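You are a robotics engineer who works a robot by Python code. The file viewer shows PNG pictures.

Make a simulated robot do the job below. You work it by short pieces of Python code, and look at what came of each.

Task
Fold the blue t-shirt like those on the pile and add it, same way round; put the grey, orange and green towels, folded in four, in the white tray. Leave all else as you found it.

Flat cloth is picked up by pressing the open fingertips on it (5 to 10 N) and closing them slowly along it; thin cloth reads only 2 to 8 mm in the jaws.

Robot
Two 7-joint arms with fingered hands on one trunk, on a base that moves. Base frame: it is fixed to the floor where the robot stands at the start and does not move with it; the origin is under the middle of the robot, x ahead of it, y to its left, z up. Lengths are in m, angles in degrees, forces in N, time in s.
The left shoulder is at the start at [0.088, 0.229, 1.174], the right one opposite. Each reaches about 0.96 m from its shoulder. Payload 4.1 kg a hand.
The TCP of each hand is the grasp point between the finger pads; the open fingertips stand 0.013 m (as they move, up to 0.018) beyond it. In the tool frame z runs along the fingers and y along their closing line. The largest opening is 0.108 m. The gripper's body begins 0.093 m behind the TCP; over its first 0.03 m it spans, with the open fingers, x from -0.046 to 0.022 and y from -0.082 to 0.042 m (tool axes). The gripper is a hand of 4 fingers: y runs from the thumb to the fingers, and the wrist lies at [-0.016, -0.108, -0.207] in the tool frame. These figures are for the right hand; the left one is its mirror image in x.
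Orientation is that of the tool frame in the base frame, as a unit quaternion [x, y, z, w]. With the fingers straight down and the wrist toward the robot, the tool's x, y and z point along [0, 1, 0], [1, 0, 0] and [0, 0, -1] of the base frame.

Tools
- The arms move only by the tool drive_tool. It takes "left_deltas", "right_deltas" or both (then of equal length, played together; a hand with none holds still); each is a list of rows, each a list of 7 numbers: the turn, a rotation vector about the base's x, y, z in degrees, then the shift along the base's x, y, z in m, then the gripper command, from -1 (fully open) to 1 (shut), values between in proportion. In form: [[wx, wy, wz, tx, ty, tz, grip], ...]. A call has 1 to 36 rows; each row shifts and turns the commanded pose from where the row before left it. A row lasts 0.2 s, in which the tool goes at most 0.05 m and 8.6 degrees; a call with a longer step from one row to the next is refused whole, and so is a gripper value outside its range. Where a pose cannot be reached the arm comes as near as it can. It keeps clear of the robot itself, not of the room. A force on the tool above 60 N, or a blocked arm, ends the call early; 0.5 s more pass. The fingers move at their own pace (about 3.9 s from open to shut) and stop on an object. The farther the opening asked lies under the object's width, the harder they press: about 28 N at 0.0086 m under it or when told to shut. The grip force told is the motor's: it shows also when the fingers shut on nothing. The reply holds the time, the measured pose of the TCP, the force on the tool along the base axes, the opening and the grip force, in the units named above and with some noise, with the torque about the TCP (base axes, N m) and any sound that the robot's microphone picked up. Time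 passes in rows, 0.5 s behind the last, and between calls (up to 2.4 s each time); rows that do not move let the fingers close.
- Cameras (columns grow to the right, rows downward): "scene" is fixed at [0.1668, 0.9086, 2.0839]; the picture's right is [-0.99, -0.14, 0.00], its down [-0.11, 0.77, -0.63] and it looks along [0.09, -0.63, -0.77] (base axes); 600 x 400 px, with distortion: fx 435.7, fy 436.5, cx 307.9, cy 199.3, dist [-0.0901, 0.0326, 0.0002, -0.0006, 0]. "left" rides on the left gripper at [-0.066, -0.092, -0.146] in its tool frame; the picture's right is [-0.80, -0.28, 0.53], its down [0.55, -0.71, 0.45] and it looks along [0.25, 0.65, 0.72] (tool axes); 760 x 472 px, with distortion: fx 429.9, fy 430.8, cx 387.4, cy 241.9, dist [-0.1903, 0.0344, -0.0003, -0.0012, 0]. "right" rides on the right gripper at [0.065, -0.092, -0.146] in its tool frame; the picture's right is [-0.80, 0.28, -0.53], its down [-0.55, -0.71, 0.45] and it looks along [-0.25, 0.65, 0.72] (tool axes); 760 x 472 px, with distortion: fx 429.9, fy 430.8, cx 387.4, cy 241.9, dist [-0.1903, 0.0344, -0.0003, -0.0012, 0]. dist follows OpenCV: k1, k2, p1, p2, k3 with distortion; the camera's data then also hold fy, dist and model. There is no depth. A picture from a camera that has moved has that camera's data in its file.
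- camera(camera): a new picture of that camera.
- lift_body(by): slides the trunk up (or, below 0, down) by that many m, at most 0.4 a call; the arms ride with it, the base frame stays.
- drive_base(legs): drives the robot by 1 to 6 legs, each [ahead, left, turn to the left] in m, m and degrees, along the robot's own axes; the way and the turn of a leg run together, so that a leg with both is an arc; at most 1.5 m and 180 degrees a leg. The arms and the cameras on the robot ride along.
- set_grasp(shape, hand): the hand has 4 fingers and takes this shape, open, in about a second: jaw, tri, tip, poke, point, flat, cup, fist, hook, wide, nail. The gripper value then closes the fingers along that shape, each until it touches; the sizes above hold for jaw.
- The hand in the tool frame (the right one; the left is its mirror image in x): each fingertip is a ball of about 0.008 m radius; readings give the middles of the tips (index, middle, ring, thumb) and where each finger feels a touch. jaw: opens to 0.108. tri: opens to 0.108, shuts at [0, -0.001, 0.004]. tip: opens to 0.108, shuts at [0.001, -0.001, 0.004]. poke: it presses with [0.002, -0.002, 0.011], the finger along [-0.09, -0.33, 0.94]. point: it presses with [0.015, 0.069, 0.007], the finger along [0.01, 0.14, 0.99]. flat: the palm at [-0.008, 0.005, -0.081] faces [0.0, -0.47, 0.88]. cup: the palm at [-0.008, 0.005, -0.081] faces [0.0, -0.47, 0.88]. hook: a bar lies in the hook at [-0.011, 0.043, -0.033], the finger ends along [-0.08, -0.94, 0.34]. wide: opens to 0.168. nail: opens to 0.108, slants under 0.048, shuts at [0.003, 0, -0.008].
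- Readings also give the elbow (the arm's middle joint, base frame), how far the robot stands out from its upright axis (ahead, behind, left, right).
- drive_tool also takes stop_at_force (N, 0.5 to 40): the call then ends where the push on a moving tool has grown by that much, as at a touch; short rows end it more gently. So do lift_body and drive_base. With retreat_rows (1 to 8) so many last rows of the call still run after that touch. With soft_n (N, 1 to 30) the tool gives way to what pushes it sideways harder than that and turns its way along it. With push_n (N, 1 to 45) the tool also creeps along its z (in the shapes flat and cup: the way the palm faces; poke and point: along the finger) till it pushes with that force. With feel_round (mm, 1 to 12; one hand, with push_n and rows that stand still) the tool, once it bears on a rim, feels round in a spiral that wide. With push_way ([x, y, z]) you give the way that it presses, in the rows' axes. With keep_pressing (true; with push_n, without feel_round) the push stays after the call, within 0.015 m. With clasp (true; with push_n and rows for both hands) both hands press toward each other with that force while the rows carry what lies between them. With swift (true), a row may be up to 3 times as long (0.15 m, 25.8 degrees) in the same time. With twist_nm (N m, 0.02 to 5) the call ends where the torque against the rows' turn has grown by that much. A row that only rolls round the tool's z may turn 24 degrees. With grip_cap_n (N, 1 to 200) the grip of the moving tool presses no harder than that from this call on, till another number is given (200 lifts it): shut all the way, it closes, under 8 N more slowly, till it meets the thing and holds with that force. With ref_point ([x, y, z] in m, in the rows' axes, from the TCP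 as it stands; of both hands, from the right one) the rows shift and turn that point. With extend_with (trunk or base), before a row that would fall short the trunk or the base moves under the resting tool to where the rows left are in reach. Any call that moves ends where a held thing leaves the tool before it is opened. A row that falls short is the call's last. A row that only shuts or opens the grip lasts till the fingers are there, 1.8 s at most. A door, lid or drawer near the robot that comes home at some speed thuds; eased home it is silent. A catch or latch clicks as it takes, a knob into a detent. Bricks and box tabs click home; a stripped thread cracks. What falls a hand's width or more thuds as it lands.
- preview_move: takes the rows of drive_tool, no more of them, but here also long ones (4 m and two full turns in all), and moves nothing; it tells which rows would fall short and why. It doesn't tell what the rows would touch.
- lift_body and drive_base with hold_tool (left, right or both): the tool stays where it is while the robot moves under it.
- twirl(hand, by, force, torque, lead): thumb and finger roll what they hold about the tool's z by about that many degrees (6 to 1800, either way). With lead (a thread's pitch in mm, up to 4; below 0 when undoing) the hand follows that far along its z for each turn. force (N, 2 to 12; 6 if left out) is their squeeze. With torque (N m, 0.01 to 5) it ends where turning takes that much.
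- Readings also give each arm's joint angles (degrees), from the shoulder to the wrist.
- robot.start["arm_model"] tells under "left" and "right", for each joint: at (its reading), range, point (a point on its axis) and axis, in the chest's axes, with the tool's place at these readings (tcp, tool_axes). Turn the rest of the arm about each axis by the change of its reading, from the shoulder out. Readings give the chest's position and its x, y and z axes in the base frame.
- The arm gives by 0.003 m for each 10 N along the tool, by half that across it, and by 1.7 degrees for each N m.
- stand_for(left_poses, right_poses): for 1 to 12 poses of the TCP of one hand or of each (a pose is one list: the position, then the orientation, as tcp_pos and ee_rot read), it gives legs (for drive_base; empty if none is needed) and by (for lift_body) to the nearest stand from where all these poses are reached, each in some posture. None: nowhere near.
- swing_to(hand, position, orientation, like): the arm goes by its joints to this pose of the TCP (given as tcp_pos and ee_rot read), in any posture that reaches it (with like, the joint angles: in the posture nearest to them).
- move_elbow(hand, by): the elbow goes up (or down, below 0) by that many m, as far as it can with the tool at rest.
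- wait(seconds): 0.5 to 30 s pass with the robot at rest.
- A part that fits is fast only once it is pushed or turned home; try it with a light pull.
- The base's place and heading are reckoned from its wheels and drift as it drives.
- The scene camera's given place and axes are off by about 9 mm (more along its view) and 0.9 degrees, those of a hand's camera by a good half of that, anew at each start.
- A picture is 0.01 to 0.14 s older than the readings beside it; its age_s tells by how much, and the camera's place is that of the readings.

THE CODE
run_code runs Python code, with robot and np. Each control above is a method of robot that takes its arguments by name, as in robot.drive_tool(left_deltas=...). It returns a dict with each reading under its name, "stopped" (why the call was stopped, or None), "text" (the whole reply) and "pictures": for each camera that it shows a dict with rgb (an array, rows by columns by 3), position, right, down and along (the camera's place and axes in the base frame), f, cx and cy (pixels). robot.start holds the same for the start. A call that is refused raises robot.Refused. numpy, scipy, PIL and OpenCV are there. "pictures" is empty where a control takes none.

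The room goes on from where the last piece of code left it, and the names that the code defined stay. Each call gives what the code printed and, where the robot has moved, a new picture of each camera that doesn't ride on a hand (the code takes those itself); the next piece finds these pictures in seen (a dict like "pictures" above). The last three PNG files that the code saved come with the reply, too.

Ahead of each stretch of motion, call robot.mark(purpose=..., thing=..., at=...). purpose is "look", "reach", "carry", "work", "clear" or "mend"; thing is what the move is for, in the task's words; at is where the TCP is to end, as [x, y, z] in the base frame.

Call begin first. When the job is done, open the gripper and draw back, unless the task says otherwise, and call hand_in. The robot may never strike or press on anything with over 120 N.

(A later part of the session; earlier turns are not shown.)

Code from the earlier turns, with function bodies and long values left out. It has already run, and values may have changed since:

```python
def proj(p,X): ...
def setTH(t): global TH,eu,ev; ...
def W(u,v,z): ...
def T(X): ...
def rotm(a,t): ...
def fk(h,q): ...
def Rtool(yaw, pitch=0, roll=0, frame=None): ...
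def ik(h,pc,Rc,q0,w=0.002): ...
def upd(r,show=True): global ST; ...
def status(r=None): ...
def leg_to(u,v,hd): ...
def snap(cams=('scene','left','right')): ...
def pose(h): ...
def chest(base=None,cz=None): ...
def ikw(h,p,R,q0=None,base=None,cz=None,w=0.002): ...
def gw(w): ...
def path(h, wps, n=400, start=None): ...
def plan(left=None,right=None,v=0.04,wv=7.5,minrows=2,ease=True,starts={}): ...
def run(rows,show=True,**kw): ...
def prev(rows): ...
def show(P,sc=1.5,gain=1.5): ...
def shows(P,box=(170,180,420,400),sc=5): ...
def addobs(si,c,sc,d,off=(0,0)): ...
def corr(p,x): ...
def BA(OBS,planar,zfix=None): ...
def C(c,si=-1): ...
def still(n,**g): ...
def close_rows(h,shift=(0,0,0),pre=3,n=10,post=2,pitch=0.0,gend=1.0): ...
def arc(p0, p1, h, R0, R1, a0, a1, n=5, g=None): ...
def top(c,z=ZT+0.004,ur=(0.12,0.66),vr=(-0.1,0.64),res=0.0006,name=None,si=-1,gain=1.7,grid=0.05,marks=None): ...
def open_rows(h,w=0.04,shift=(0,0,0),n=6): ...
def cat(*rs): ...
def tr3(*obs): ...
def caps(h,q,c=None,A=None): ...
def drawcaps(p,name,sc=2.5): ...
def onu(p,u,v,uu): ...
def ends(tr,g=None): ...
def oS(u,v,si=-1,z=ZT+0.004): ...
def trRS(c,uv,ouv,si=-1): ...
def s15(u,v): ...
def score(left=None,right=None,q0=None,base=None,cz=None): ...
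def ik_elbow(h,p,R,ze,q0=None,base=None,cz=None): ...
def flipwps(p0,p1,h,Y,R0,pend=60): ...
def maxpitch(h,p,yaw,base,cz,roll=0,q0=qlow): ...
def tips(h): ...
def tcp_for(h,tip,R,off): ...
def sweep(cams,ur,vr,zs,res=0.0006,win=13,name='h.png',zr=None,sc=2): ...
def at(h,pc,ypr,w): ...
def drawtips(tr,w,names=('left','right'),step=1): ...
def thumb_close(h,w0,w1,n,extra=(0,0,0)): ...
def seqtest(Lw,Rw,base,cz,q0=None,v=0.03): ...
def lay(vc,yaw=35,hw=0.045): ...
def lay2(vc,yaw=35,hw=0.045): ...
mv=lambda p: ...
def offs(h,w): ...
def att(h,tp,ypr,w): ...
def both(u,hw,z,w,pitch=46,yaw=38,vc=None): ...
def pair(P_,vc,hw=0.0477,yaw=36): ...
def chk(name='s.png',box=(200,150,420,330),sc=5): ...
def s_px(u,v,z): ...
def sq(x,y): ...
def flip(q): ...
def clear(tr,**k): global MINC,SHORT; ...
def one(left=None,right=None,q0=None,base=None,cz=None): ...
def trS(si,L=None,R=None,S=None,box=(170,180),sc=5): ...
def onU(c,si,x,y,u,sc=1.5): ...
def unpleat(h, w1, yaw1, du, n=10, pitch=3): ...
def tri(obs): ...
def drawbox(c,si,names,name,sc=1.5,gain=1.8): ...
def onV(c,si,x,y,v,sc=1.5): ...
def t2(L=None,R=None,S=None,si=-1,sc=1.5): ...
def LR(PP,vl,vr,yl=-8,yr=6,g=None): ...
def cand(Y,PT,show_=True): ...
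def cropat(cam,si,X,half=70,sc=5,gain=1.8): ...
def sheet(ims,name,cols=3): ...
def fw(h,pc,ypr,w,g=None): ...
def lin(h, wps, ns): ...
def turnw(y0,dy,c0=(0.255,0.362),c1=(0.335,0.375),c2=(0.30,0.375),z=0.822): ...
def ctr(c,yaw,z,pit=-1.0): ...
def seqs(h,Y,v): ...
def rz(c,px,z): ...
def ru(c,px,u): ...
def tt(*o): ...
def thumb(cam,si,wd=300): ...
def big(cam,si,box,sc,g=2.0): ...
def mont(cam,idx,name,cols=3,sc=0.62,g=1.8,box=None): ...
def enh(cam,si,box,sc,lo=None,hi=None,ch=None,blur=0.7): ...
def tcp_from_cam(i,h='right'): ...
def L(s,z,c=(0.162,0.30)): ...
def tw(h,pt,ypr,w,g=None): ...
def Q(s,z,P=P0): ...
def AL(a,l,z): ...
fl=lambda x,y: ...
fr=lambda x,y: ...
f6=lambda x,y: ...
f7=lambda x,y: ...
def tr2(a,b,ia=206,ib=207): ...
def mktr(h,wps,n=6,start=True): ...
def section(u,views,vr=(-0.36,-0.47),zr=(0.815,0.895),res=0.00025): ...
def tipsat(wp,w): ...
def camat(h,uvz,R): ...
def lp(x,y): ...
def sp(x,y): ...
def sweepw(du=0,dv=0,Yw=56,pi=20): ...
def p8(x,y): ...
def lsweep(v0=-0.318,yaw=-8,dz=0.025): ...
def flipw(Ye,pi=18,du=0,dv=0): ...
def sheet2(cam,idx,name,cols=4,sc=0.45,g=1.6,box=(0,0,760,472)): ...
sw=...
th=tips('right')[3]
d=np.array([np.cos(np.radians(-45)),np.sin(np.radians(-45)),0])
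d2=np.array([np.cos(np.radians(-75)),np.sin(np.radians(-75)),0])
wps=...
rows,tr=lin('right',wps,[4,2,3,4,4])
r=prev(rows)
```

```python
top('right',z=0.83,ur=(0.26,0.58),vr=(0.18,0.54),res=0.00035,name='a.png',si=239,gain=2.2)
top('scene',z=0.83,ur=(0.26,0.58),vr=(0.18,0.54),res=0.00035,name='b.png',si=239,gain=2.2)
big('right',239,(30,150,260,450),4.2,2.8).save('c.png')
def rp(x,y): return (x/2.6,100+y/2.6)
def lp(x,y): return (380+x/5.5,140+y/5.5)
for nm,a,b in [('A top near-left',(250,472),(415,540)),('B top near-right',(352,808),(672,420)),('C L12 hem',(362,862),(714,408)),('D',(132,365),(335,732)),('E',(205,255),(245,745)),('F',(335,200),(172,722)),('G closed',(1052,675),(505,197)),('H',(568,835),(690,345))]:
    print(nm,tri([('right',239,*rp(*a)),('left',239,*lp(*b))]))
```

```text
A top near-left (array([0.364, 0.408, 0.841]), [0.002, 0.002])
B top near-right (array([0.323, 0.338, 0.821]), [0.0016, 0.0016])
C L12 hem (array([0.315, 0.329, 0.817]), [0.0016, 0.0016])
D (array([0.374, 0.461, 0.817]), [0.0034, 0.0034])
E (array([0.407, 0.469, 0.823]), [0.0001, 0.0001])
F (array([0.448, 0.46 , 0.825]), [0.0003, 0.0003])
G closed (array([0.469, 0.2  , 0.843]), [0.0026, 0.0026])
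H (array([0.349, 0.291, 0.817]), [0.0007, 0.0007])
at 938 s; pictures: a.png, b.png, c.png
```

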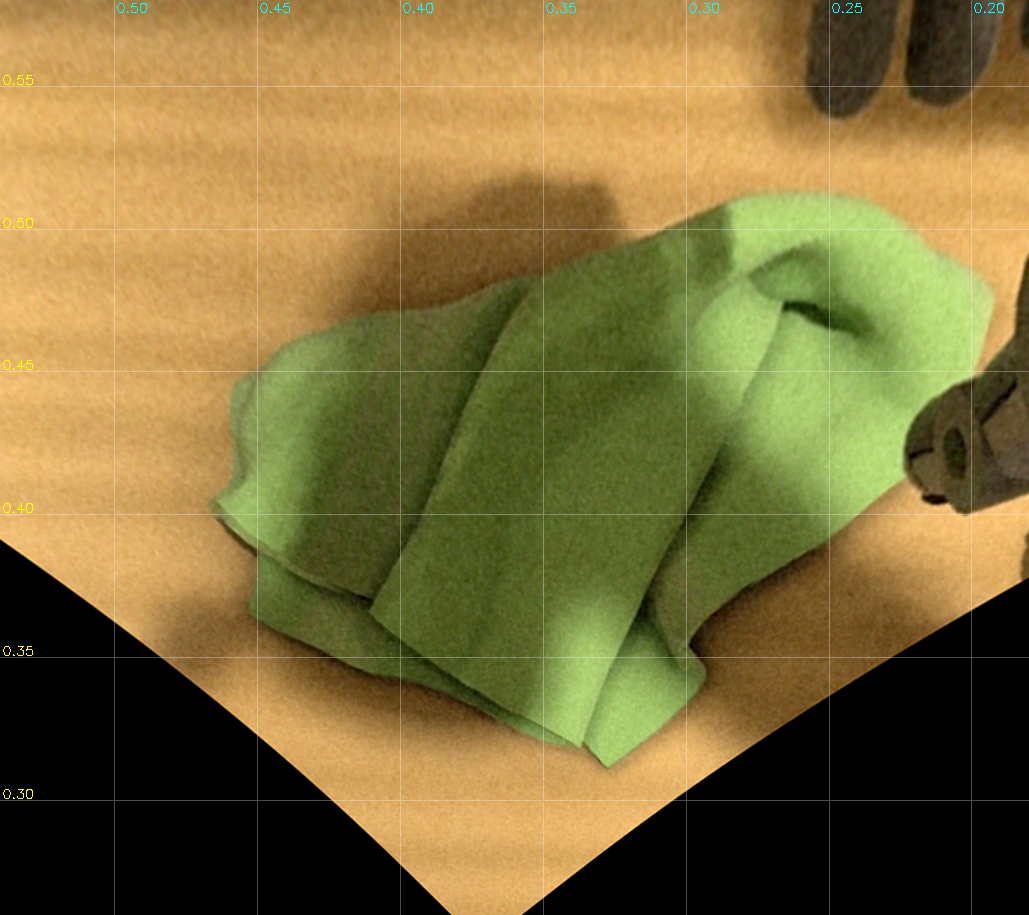

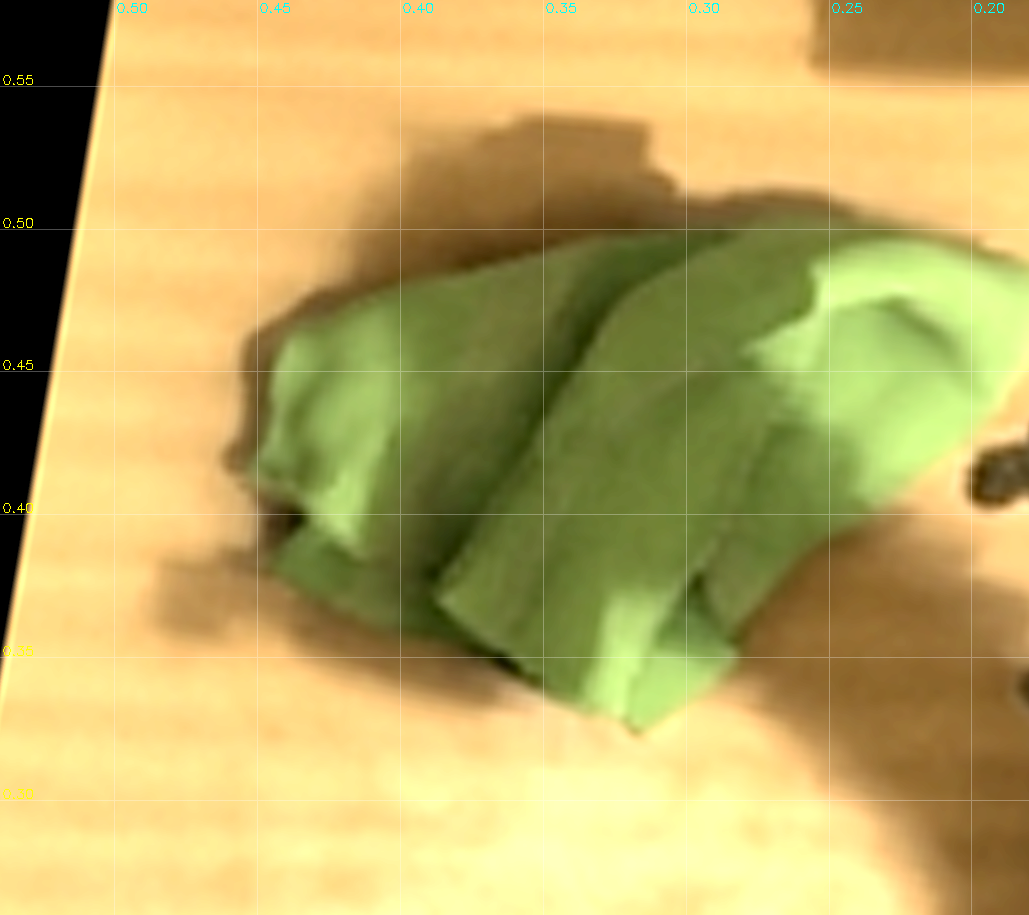

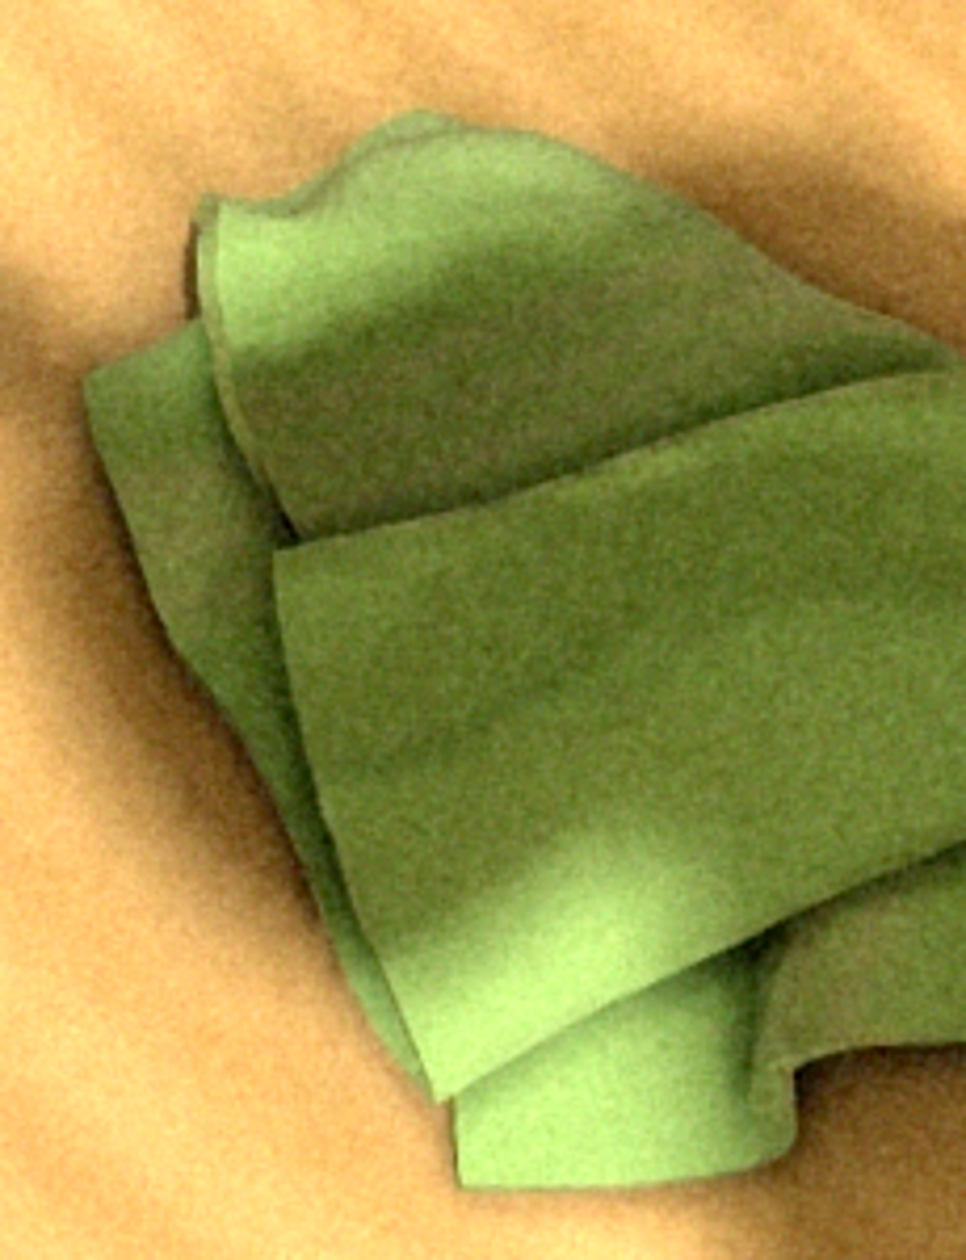

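```python
Yg=48
wps=[([0.40,0.235,0.945],Rtool(30,17,0),gw(0.056)),([0.435,0.205,0.895],Rtool(Yg,26,0),gw(0.056))]
rows,tr=lin('right',wps,[4,4])
clear(tr); r=prev(rows)
if MINC>0.02 and 'every row' in r['text']:
    robot.mark(purpose='mend',thing='green towel',at=list(W(*wps[-1][0])))
    run(rows); print(tips('right'))
    P=snap(); big('right',-1,(0,100,560,472),2.2,2.0).save('a.png'); big('left',-1,(380,100,620,320),4.5,2.2).save('b.png')
```

```text
n 9 short {'right': ((0.013), (10.0), 7)} {('right', 'shelf'): ((0.011), 'wrist', 8), ('right', 'brk1'): ((0.031), 'wrist', 8)} {'right': array([  99.,   41., -133.,   57., -128.,  -30., -110.])}
8 rows; right hand would fall short: row 5, 6, 7, 8 (row 5: joint 7 at its end (1 is at the shoulder); short by 0.006 m and 2.0 degrees; another posture of the arm reaches the last pose; with extend_with the robot looks for a place from which the rows are in reach)
right fingertips at the last pose, as now bent (base frame): [[0.358, 0.358, 0.905], [0.374, 0.351, 0.905], [0.39, 0.341, 0.908], [0.344, 0.299, 0.877]]
at 938 s; pictures: scene
```

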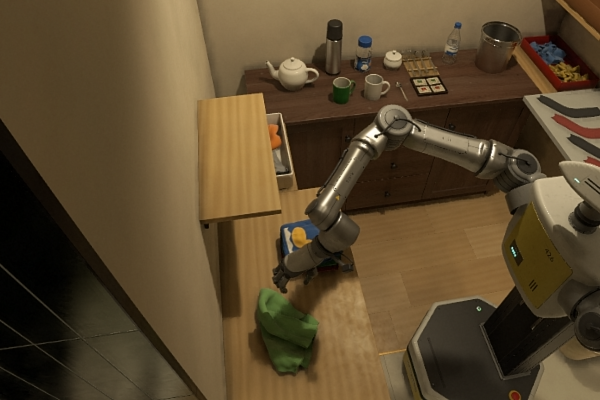

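```python
for Yg,pi in ((22,28),(30,30),(30,38),(38,38),(45,42)):
    wps=[([0.40,0.24,0.935],Rtool((Yg+8)/2-3,pi*0.65,0),gw(0.056)),([0.435,0.21,0.885],Rtool(Yg,pi,0),gw(0.056)),([0.455,0.225,0.84],Rtool(Yg,pi,0),gw(0.056)),([0.40,0.25,0.95],Rtool(Yg-10,pi,0),1.0),([0.28,0.27,1.15],Rtool(0,25,0),1.0)]
    rows,tr=lin('right',wps,[4,4,3,5,7])
    print(Yg,pi); clear(tr); r=robot.preview_move(**rows); print('  ',r['text'].split('\n')[0][:200])
```

```text
22 28
n 24 short {} {('right', 'pile'): ((0.024), 'palm', 11)} {'right': array([ 100.,   57.,  -70.,  110., -128.,   80., -101.])}
   every row is in reach
30 30
n 24 short {} {('right', 'shelf'): ((0.059), 'wrist', 6), ('right', 'pile'): ((0.015), 'palm', 11)} {'right': array([  97.,   57.,  -66.,  110., -130.,   82., -103.])}
   every row is in reach
30 38
n 24 short {} {('right', 'pile'): ((-0.005), 'flange', 11)} {'right': array([  87.,   53.,  -52.,  110., -135.,   89., -111.])}
   every row is in reach
38 38
n 24 short {} {('right', 'pile'): ((-0.005), 'flange', 11)} {'right': array([  91.,   55.,  -58.,  110., -132.,   86., -107.])}
   every row is in reach
45 42
n 24 short {} {('right', 'table'): ((0.052), 'cam', 11), ('right', 'pile'): ((-0.018), 'wrist', 11)} {'right': array([  89.,   54.,  -55.,  110., -133.,   88., -109.])}
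   every row is in reach
at 938 s; pictures: scene
```

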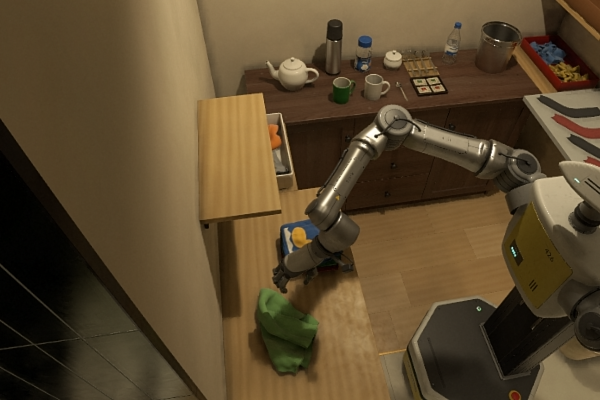

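```python
Yg=24
wps=[([0.398,0.24,0.935],Rtool(13,17,0),gw(0.056)),([0.425,0.205,0.895],Rtool(Yg,26,0),gw(0.056))]
rows,tr=lin('right',wps,[4,4])
clear(tr); r=prev(rows)
if MINC>0.02 and 'every row' in r['text']:
    robot.mark(purpose='mend',thing='green towel',at=list(W(*wps[-1][0])))
    run(rows); print(tips('right'))
    P=snap(); big('right',-1,(0,100,560,472),2.2,2.0).save('a.png'); big('left',-1,(380,100,620,320),4.5,2.2).save('b.png')
```

```text
n 9 short {} {('right', 'shelf'): ((0.059), 'wrist', 7)} {'right': array([  81.,   53.,  -90.,   78., -139.,   17., -118.])}
8 rows; every row is in reach
right fingertips at the last pose, as now bent (base frame): [[0.361, 0.35, 0.905], [0.373, 0.337, 0.905], [0.384, 0.322, 0.908], [0.324, 0.302, 0.877]]
t=939.6 stopped=None
 L uvz=[0.0302 0.7289 1.0201] w=0.0803 gf=0.1 F=[-1.6 -0.1 -3.1] q=[  29  129  -53  126 -147  -32 -117] elb=[-0.35  0.91  1.37]
 R uvz=[0.4251 0.204  0.8944] w=0.0547 gf=0.1 F=[0.4 0.7 1.5] q=[  81   54  -90   79 -139   17 -118] elb=[ 0.03 -0.09  1.18]
 base uv=[-0.381  0.356] hd=17.8 chest z=1.154
[array([0.4522, 0.2258, 0.9064]), array([0.459 , 0.2091, 0.905 ]), array([0.466 , 0.1915, 0.9106]), array([0.3991, 0.1886, 0.8756])]
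snap 240
at 940 s; pictures: scene, a.png, b.png
```

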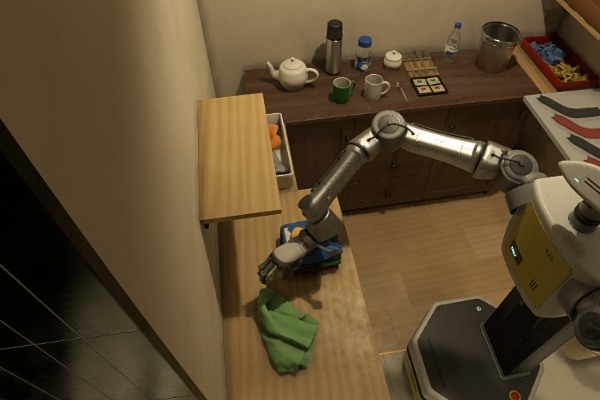

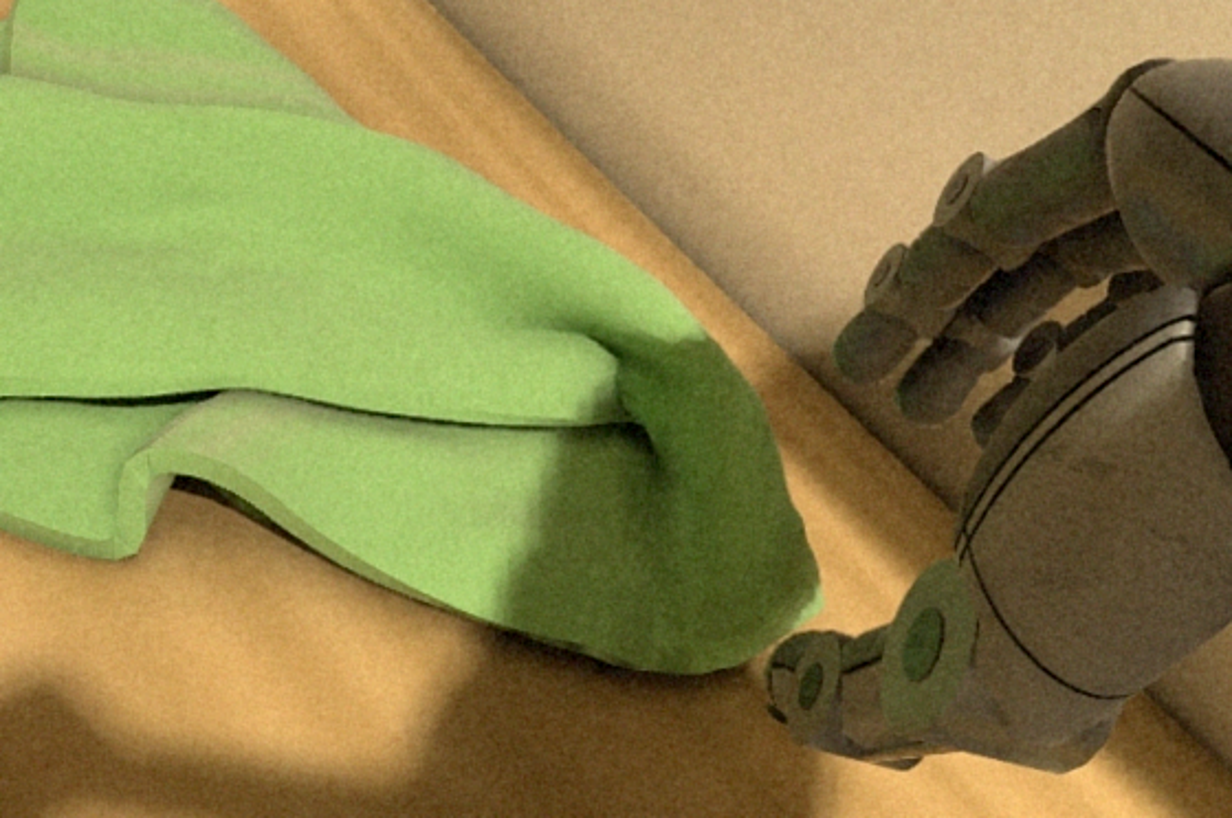

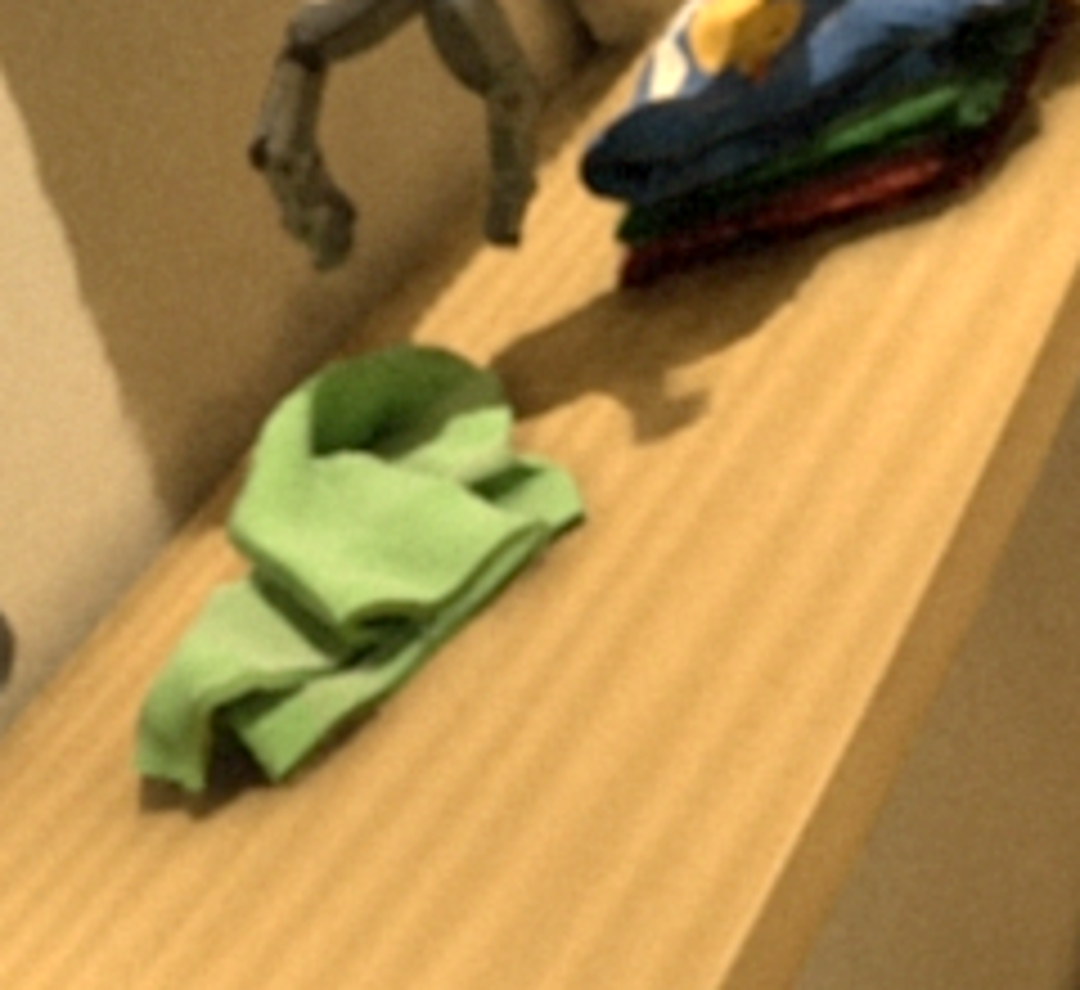

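```python
def p39(x,y): return (x/2.6,100+y/2.6)
def p40(x,y): return (x/2.2,100+y/2.2)
def l40(x,y): return (380+x/4.5,100+y/4.5)
print('G',tri([('right',239,*p39(1052,675)),('right',240,*p40(820,598))]))
print('G l',tri([('left',240,*l40(415,345)),('right',240,*p40(820,598))]))
print('slit',tri([('right',239,*p39(935,622)),('right',240,*p40(660,470))]))
print('bump',tri([('right',239,*p39(990,540)),('right',240,*p40(755,400))]))
for px in [(820,598),(800,520),(770,430),(700,330),(700,675),(600,660)]:
    print(px,[np.round(rz(C('right',240),p40(*px),z),3).tolist() for z in (0.818,0.83,0.845,0.86)])
big('right',240,(230,200,420,430),5.5,2.6).save('a.png'); big('right',239,(290,240,440,420),6,1.7).save('b.png')
```

```text
G (array([0.474, 0.194, 0.834]), [0.0001, 0.0001])
G l (array([0.474, 0.195, 0.837]), [0.0031, 0.0031])
slit (array([0.451, 0.243, 0.845]), [0.0024, 0.0024])
bump (array([0.479, 0.243, 0.86 ]), [0.0002, 0.0002])
(820, 598) [[0.496, 0.193, 0.818], [0.479, 0.194, 0.83], [0.458, 0.195, 0.845], [0.437, 0.196, 0.86]]
(800, 520) [[0.518, 0.214, 0.818], [0.5, 0.213, 0.83], [0.477, 0.212, 0.845], [0.454, 0.211, 0.86]]
(770, 430) [[0.544, 0.244, 0.818], [0.524, 0.241, 0.83], [0.499, 0.238, 0.845], [0.473, 0.234, 0.86]]
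(700, 330) [[0.56, 0.29, 0.818], [0.538, 0.284, 0.83], [0.511, 0.276, 0.845], [0.485, 0.268, 0.86]]
(700, 675) [[0.438, 0.203, 0.818], [0.425, 0.203, 0.83], [0.409, 0.203, 0.845], [0.394, 0.203, 0.86]]
(600, 660) [[0.418, 0.221, 0.818], [0.406, 0.22, 0.83], [0.392, 0.218, 0.845], [0.379, 0.217, 0.86]]
at 940 s; pictures: a.png, b.png
```

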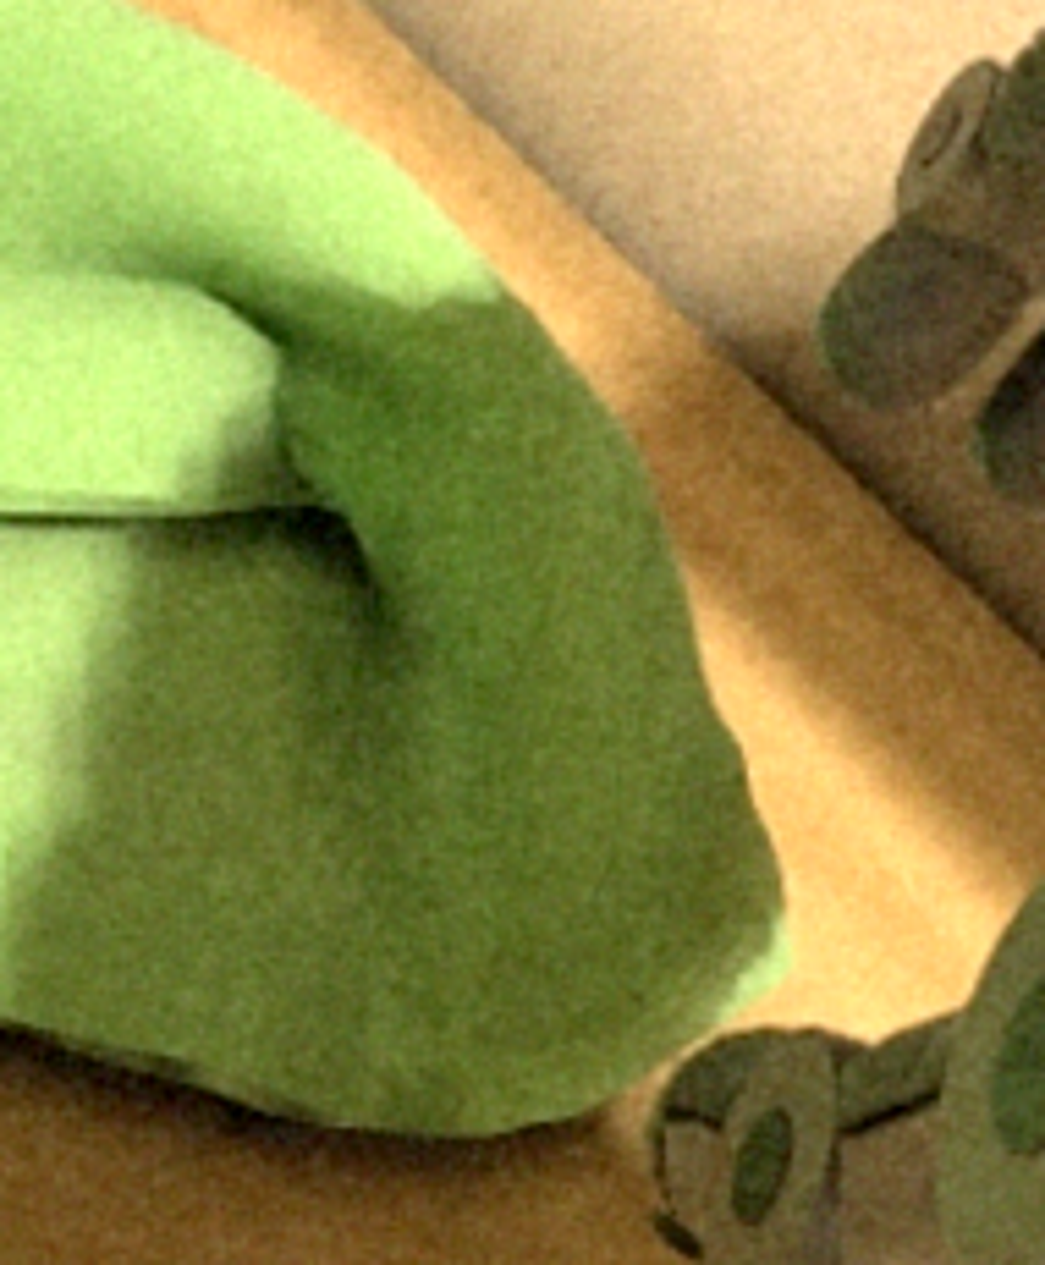

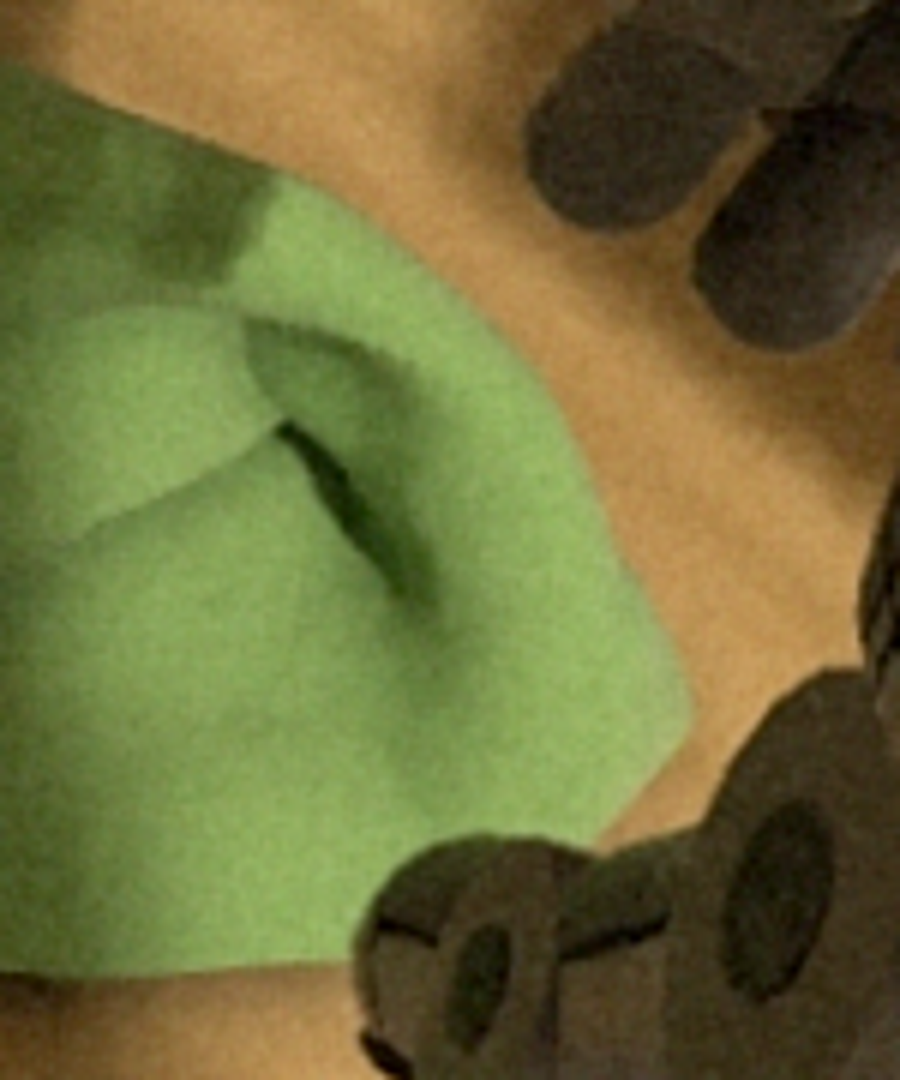

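```python
sheet2('right',list(range(141,160)),'b.png',4,0.46,1.6)
sheet2('left',list(range(141,160)),'c.png',4,0.46,1.6)
for i in range(150,173):
    print(i,np.round(tcp_from_cam(i),3))
```

```text
150 [[ 0.384 -0.2    1.177]
 [-0.18   0.98  -0.01 ]
 [ 0.74   0.13   0.66 ]
 [ 0.65   0.12  -0.75 ]]
151 [[ 0.384 -0.2    1.177]
 [-0.18   0.98  -0.01 ]
 [ 0.74   0.13   0.66 ]
 [ 0.65   0.12  -0.75 ]]
152 [[ 0.385 -0.2    1.177]
 [-0.18   0.98  -0.01 ]
 [ 0.74   0.13   0.66 ]
 [ 0.65   0.12  -0.75 ]]
153 [[ 0.197 -0.141  1.46 ]
 [-0.18   0.98  -0.01 ]
 [ 0.86   0.16   0.49 ]
 [ 0.48   0.08  -0.87 ]]
154 [[ 0.165  0.291  1.46 ]
 [-0.19   0.98  -0.01 ]
 [ 0.86   0.16   0.49 ]
 [ 0.48   0.09  -0.87 ]]
155 [[ 0.213  0.288  0.964]
 [-0.16   0.98  -0.   ]
 [ 0.97   0.16   0.18 ]
 [ 0.18   0.03  -0.98 ]]
156 [[ 0.107  0.288  0.959]
 [-0.16   0.98   0.   ]
 [ 0.98   0.16   0.05 ]
 [ 0.05   0.01  -1.   ]]
157 [[ 0.059  0.288  0.958]
 [-0.16   0.98   0.   ]
 [ 0.98   0.16   0.05 ]
 [ 0.05   0.01  -1.   ]]
158 [[ 0.295  0.264  0.84 ]
 [-0.12   0.99  -0.   ]
 [ 0.99   0.11   0.02 ]
 [ 0.02   0.    -1.   ]]
159 [[ 0.335  0.264  0.92 ]
 [-0.12   0.99  -0.   ]
 [ 0.99   0.11   0.02 ]
 [ 0.02   0.    -1.   ]]
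160 [[ 0.263  0.368  0.816]
 [ 0.9    0.43  -0.   ]
 [ 0.43  -0.9   -0.02 ]
 [-0.01   0.02  -1.   ]]
161 [[ 0.294  0.38   0.81 ]
 [-0.47   0.88  -0.   ]
 [ 0.88   0.47  -0.03 ]
 [-0.02  -0.01  -1.   ]]
162 [[ 0.252  0.349  0.881]
 [-0.5    0.87   0.   ]
 [ 0.86   0.49   0.13 ]
 [ 0.11   0.07  -0.99 ]]
163 [[ 0.161  0.277  0.815]
 [-0.55   0.83  -0.01 ]
 [ 0.66   0.43   0.62 ]
 [ 0.51   0.34  -0.79 ]]
164 [[ 0.153  0.283  0.814]
 [-0.55   0.83  -0.01 ]
 [ 0.65   0.43   0.63 ]
 [ 0.52   0.34  -0.78 ]]
165 [[ 0.146  0.288  0.827]
 [-0.54   0.84  -0.   ]
 [ 0.66   0.43   0.62 ]
 [ 0.52   0.34  -0.79 ]]
166 [[ 0.362  0.296  0.85 ]
 [-0.39   0.92  -0.   ]
 [ 0.92   0.38   0.03 ]
 [ 0.02   0.01  -1.   ]]
167 [[ 0.378  0.29   0.935]
 [-0.39   0.92  -0.   ]
 [ 0.92   0.38   0.03 ]
 [ 0.03   0.01  -1.   ]]
168 [[ 0.116  0.131  0.962]
 [-0.52   0.85  -0.   ]
 [ 0.8    0.48   0.36 ]
 [ 0.3    0.19  -0.93 ]]
169 [[ 0.116  0.131  0.963]
 [-0.52   0.85  -0.   ]
 [ 0.8    0.48   0.36 ]
 [ 0.3    0.19  -0.93 ]]
170 [[ 0.17   0.303  0.82 ]
 [-0.55   0.83  -0.01 ]
 [ 0.65   0.43   0.62 ]
 [ 0.52   0.34  -0.78 ]]
171 [[ 0.153  0.309  0.814]
 [-0.55   0.83  -0.   ]
 [ 0.65   0.43   0.63 ]
 [ 0.52   0.34  -0.78 ]]
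172 [[ 0.145  0.315  0.831]
 [-0.55   0.83  -0.01 ]
 [ 0.66   0.43   0.62 ]
 [ 0.52   0.34  -0.79 ]]
at 940 s; pictures: b.png, c.png
```

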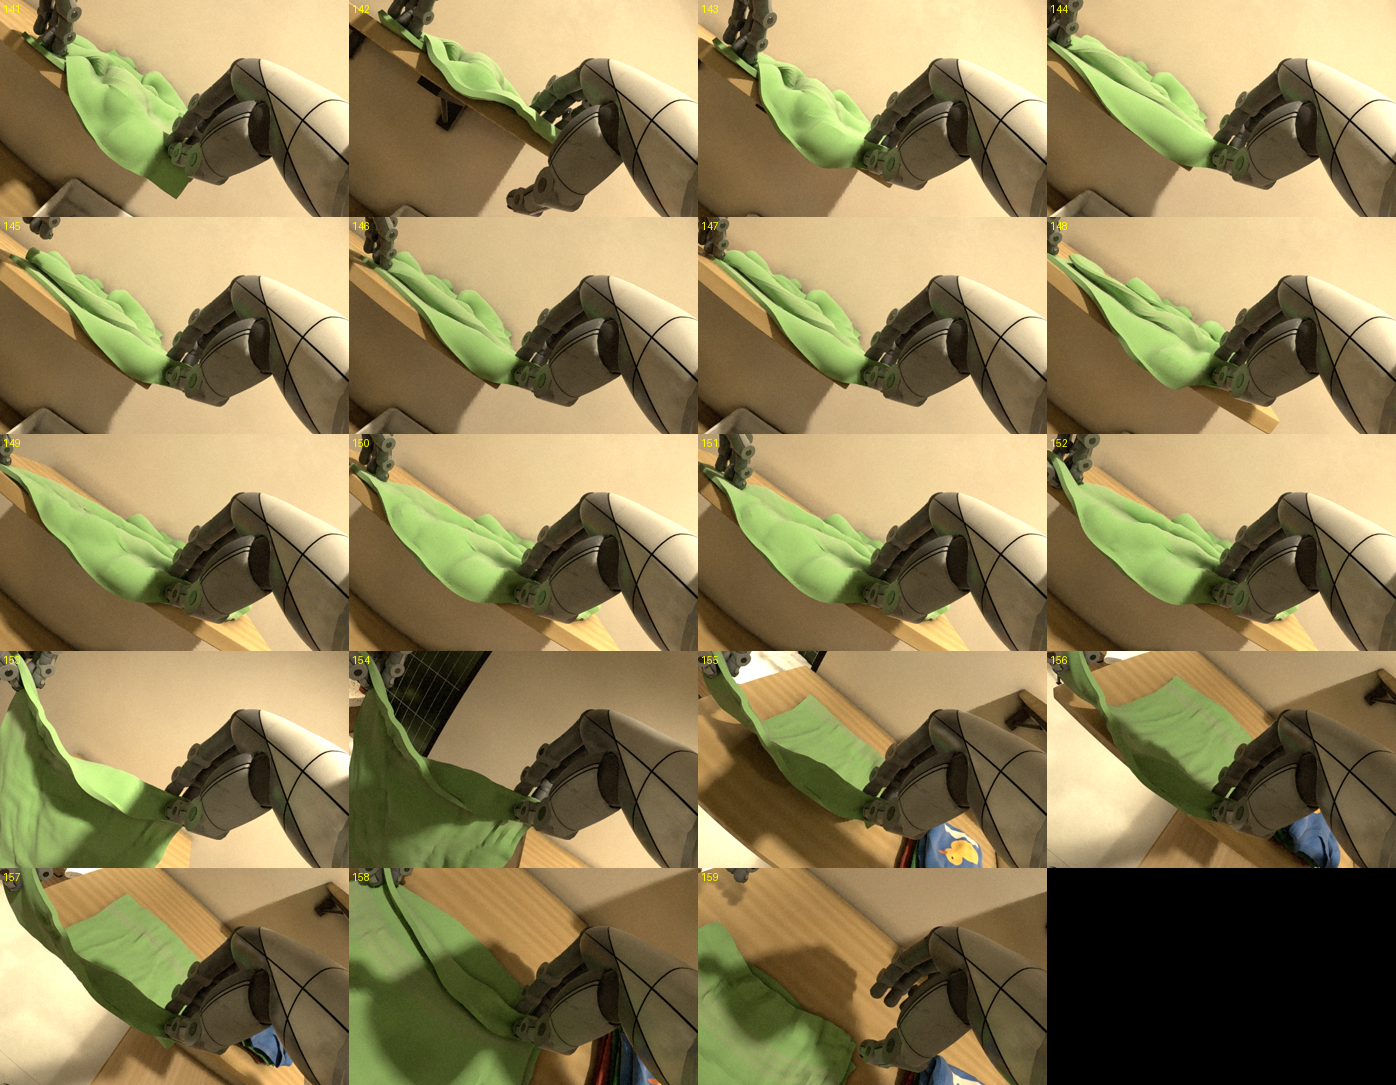

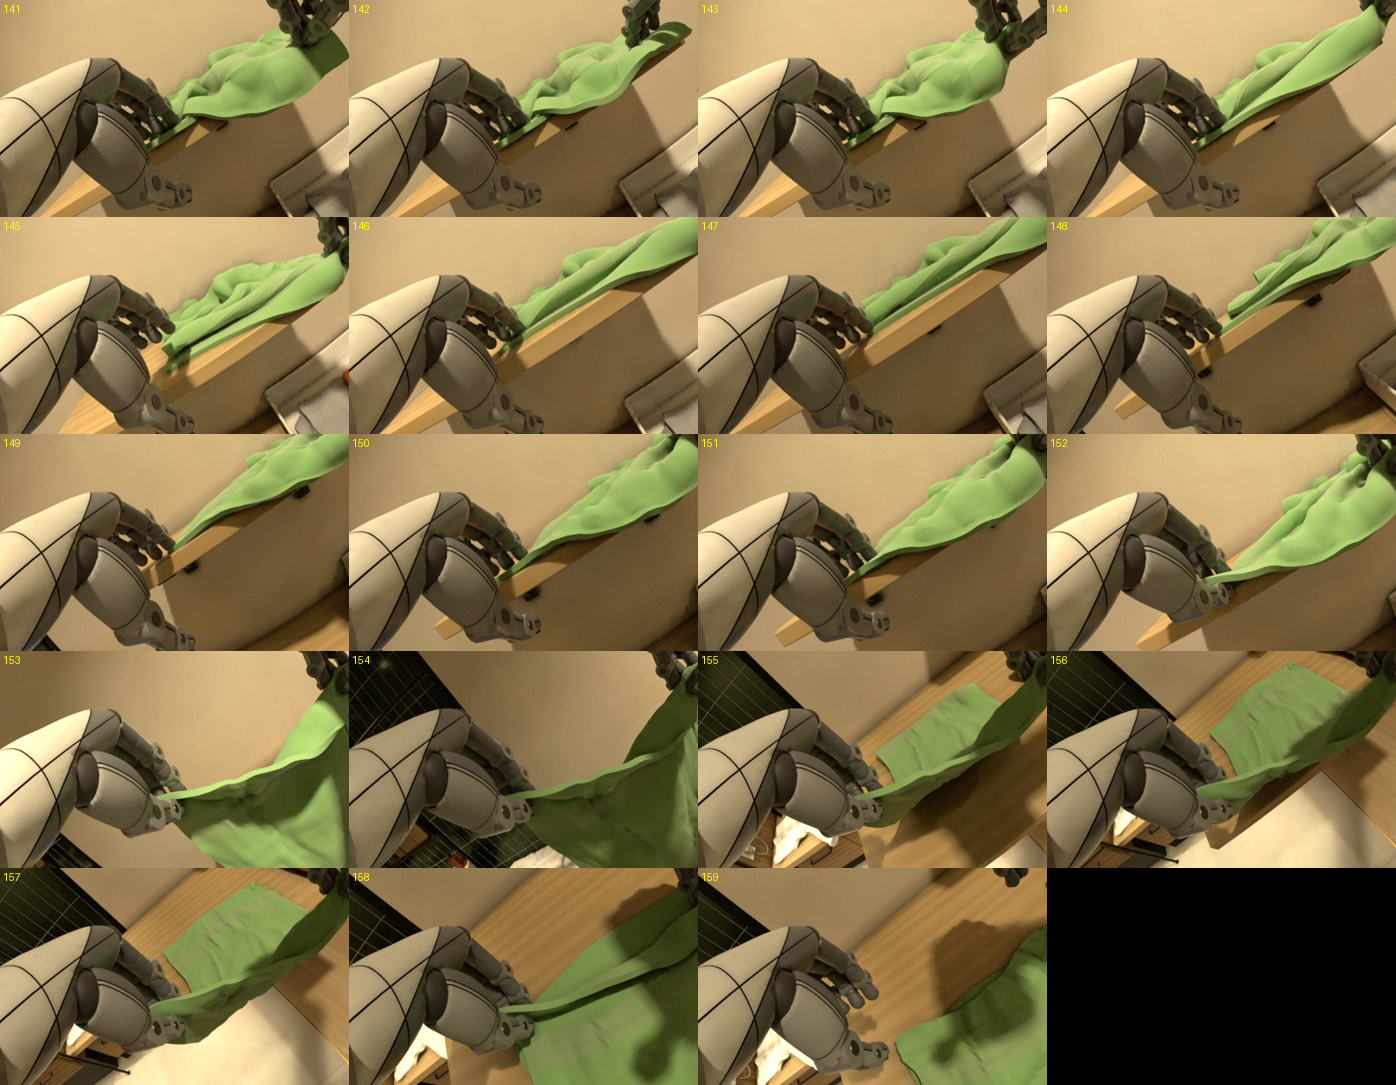

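```python
rL,tL=lin('left',[([0.22,0.60,0.98],Rtool(-40,26,0),gw(0.056)),([0.375,0.47,0.885],Rtool(-35,22,0),gw(0.05))],[7,7])
rR,tR=lin('right',[([0.37,0.19,0.97],Rtool(15,24,0),gw(0.056)),([0.27,0.17,1.02],Rtool(10,24,0),gw(0.056))]+[([0.27,0.17,1.02],Rtool(10,24,0),gw(0.056))],[4,5,5])
rows={**rR,**rL}; tr={**tR,**tL}
clear(tr); r=prev(rows)
if MINC>0.02 and 'every row' in r['text']:
    robot.mark(purpose='mend',thing='green towel',at=list(W(0.375,0.47,0.885)))
    run(rows); print(tips('left'))
    P=snap(); show(P); shows(P,(220,260,400,400),6)
```

```text
n 15 short {'left': ((0.175), (3.0), 14)} {} {'right': array([  88.,   73.,  -81.,  119., -139.,   54., -102.]), 'left': array([ -65.,  146.,   57.,  108., -163.,    9.,  -79.])}
14 rows; left hand would fall short: row 9, 10, 11, 12, 13, 14 (row 9: joint 1, 2 at its end (1 is at the shoulder); short by 0.019 m and 1.0 degrees; another posture of the arm reaches the last pose; with extend_with the robot looks for a place from which the rows are in reach)
left fingertips at the last pose, as now bent (base frame): [[0.256, 0.54, 0.899], [0.261, 0.557, 0.899], [0.265, 0.574, 0.903], [0.176, 0.578, 0.865]]
right fingertips at the last pose, as now bent (base frame): [[0.231, 0.266, 1.03], [0.239, 0.251, 1.029], [0.247, 0.234, 1.034], [0.178, 0.226, 1.002]]
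at 940 s; pictures: scene
```

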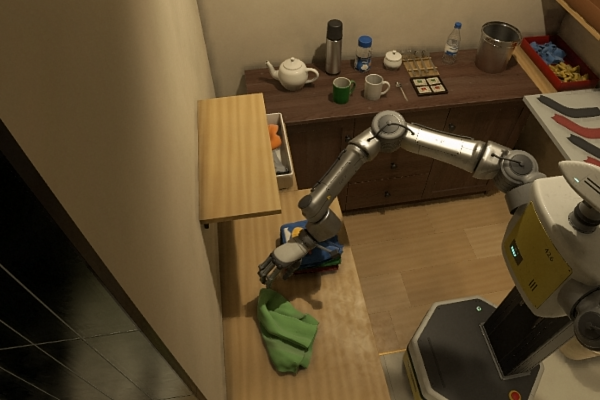

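```python
cands={'a':([([0.08,0.62,1.04],Rtool(-25,18,0)),([0.22,0.54,1.0],Rtool(-25,16,0)),([0.375,0.47,0.885],Rtool(-35,22,0))],[5,5,6]),
'b':([([0.10,0.66,1.0],Rtool(-20,25,0)),([0.24,0.55,0.97],Rtool(-20,22,0)),([0.375,0.47,0.885],Rtool(-35,22,0))],[5,5,6]),
'c':([([0.06,0.56,1.02],Rtool(-35,20,0)),([0.22,0.50,0.98],Rtool(-30,18,0)),([0.375,0.47,0.885],Rtool(-35,22,0))],[5,5,6])}
for k,(wp,ns) in cands.items():
    rL,tL=lin('left',[(a,b,gw(0.05)) for a,b in wp],ns)
    r=robot.preview_move(**rL); print(k,r['text'].split('\n')[0][:220]); clear(tL)
q=ikw('left',np.array(W(0.375,0.47,0.885)),Rtool(-35,22,0),q0=np.array([70,60,-60,95,-135,50,-115.])); print(np.round(q[0]),q[1:])
```

```text
a every row is in reach
n 17 short {'left': ((0.175), (3.0), 16)} {} {'left': array([ -65.,  146.,   57.,  108., -163.,    9.,  -79.])}
b every row is in reach
n 17 short {} {} {'left': array([  63.,   52.,  -65.,   80., -108.,   25., -171.])}
c left hand would fall short: row 10, 11, 12, 13, 14, 15, 16 (row 10: joint 1, 2 at its end (1 is at the shoulder); short by 0.015 m and 0.0 degrees; another posture of the arm reaches the last pose; with extend_with the r
n 17 short {'left': ((0.175), (3.0), 16)} {} {'left': array([ -65.,  146.,   57.,  108., -163.,    9.,  -79.])}
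[  67.   53.  -72.   80. -107.   21. -168.] (np.float64(3.0084065106300125e-06), np.float64(0.0006259665717944901), array([[-0.4568,  0.4002,  1.1541],
       [-0.4592,  0.4727,  1.1668],
       [-0.4001,  0.57  ,  1.1517],
       [-0.236 ,  0.7804,  1.1115],
       [-0.1284,  0.771 ,  1.0892],
       [ 0.0505,  0.6301,  1.0364],
       [ 0.0955,  0.616 ,  1.008 ]]))
at 940 s; pictures: scene
```

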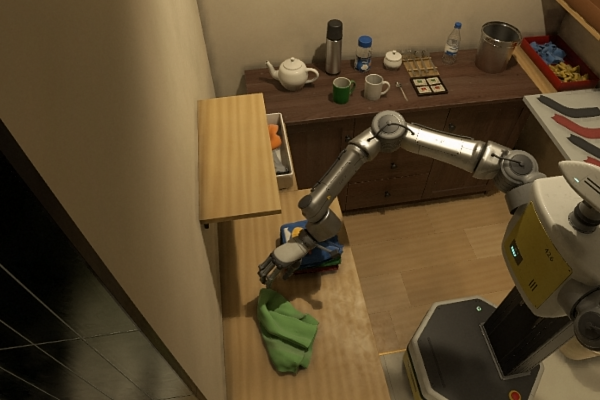

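```python
YL=-28
rL,tL=lin('left',[([0.10,0.66,1.0],Rtool(-20,25,0),gw(0.05)),([0.24,0.56,0.965],Rtool(-18,24,0),gw(0.05)),([0.372,0.468,0.885],Rtool(YL,25,0),gw(0.05))],[5,5,6])
rR,tR=lin('right',[([0.37,0.19,0.97],Rtool(15,24,0),gw(0.056)),([0.27,0.17,1.02],Rtool(10,24,0),gw(0.056))]+[([0.27,0.17,1.02],Rtool(10,24,0),gw(0.056))],[4,5,7])
rows={**rR,**rL}; tr={**tR,**tL}
clear(tr); r=prev(rows)
if MINC>0.02 and 'every row' in r['text']:
    robot.mark(purpose='mend',thing='green towel',at=list(W(0.372,0.468,0.885)))
    run(rows); print(tips('left'))
    P=snap(); show(P); shows(P,(220,260,400,400),6)
```

```text
n 17 short {} {} {'right': array([  88.,   73.,  -81.,  119., -139.,   54., -102.]), 'left': array([  62.,   52.,  -62.,   87., -133.,   30., -144.])}
16 rows; every row is in reach
left fingertips at the last pose, as now bent (base frame): [[0.256, 0.542, 0.902], [0.258, 0.56, 0.902], [0.26, 0.578, 0.906], [0.173, 0.571, 0.863]]
right fingertips at the last pose, as now bent (base frame): [[0.231, 0.266, 1.03], [0.239, 0.251, 1.029], [0.247, 0.234, 1.034], [0.178, 0.226, 1.002]]
t=944.0 stopped=None
 L uvz=[0.3717 0.4673 0.8854] w=0.0506 gf=0.1 F=[-2.1 -0.7 -2.3] q=[  66   53  -68   89 -136   29 -136] elb=[0.01 0.82 1.11]
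 R uvz=[0.2698 0.17   1.0197] w=0.0547 gf=0.0 F=[ 1.6  0.6 -0.6] q=[  88   73  -80  120 -139   55 -102] elb=[-0.05 -0.17  1.26]
 base uv=[-0.381  0.356] hd=17.8 chest z=1.154
[array([0.3961, 0.445 , 0.8952]), array([0.404 , 0.4612, 0.8954]), array([0.4128, 0.477 , 0.8997]), array([0.3477, 0.4839, 0.8687])]
snap 241
at 944 s; pictures: scene, l.png, r.png, s.png
```

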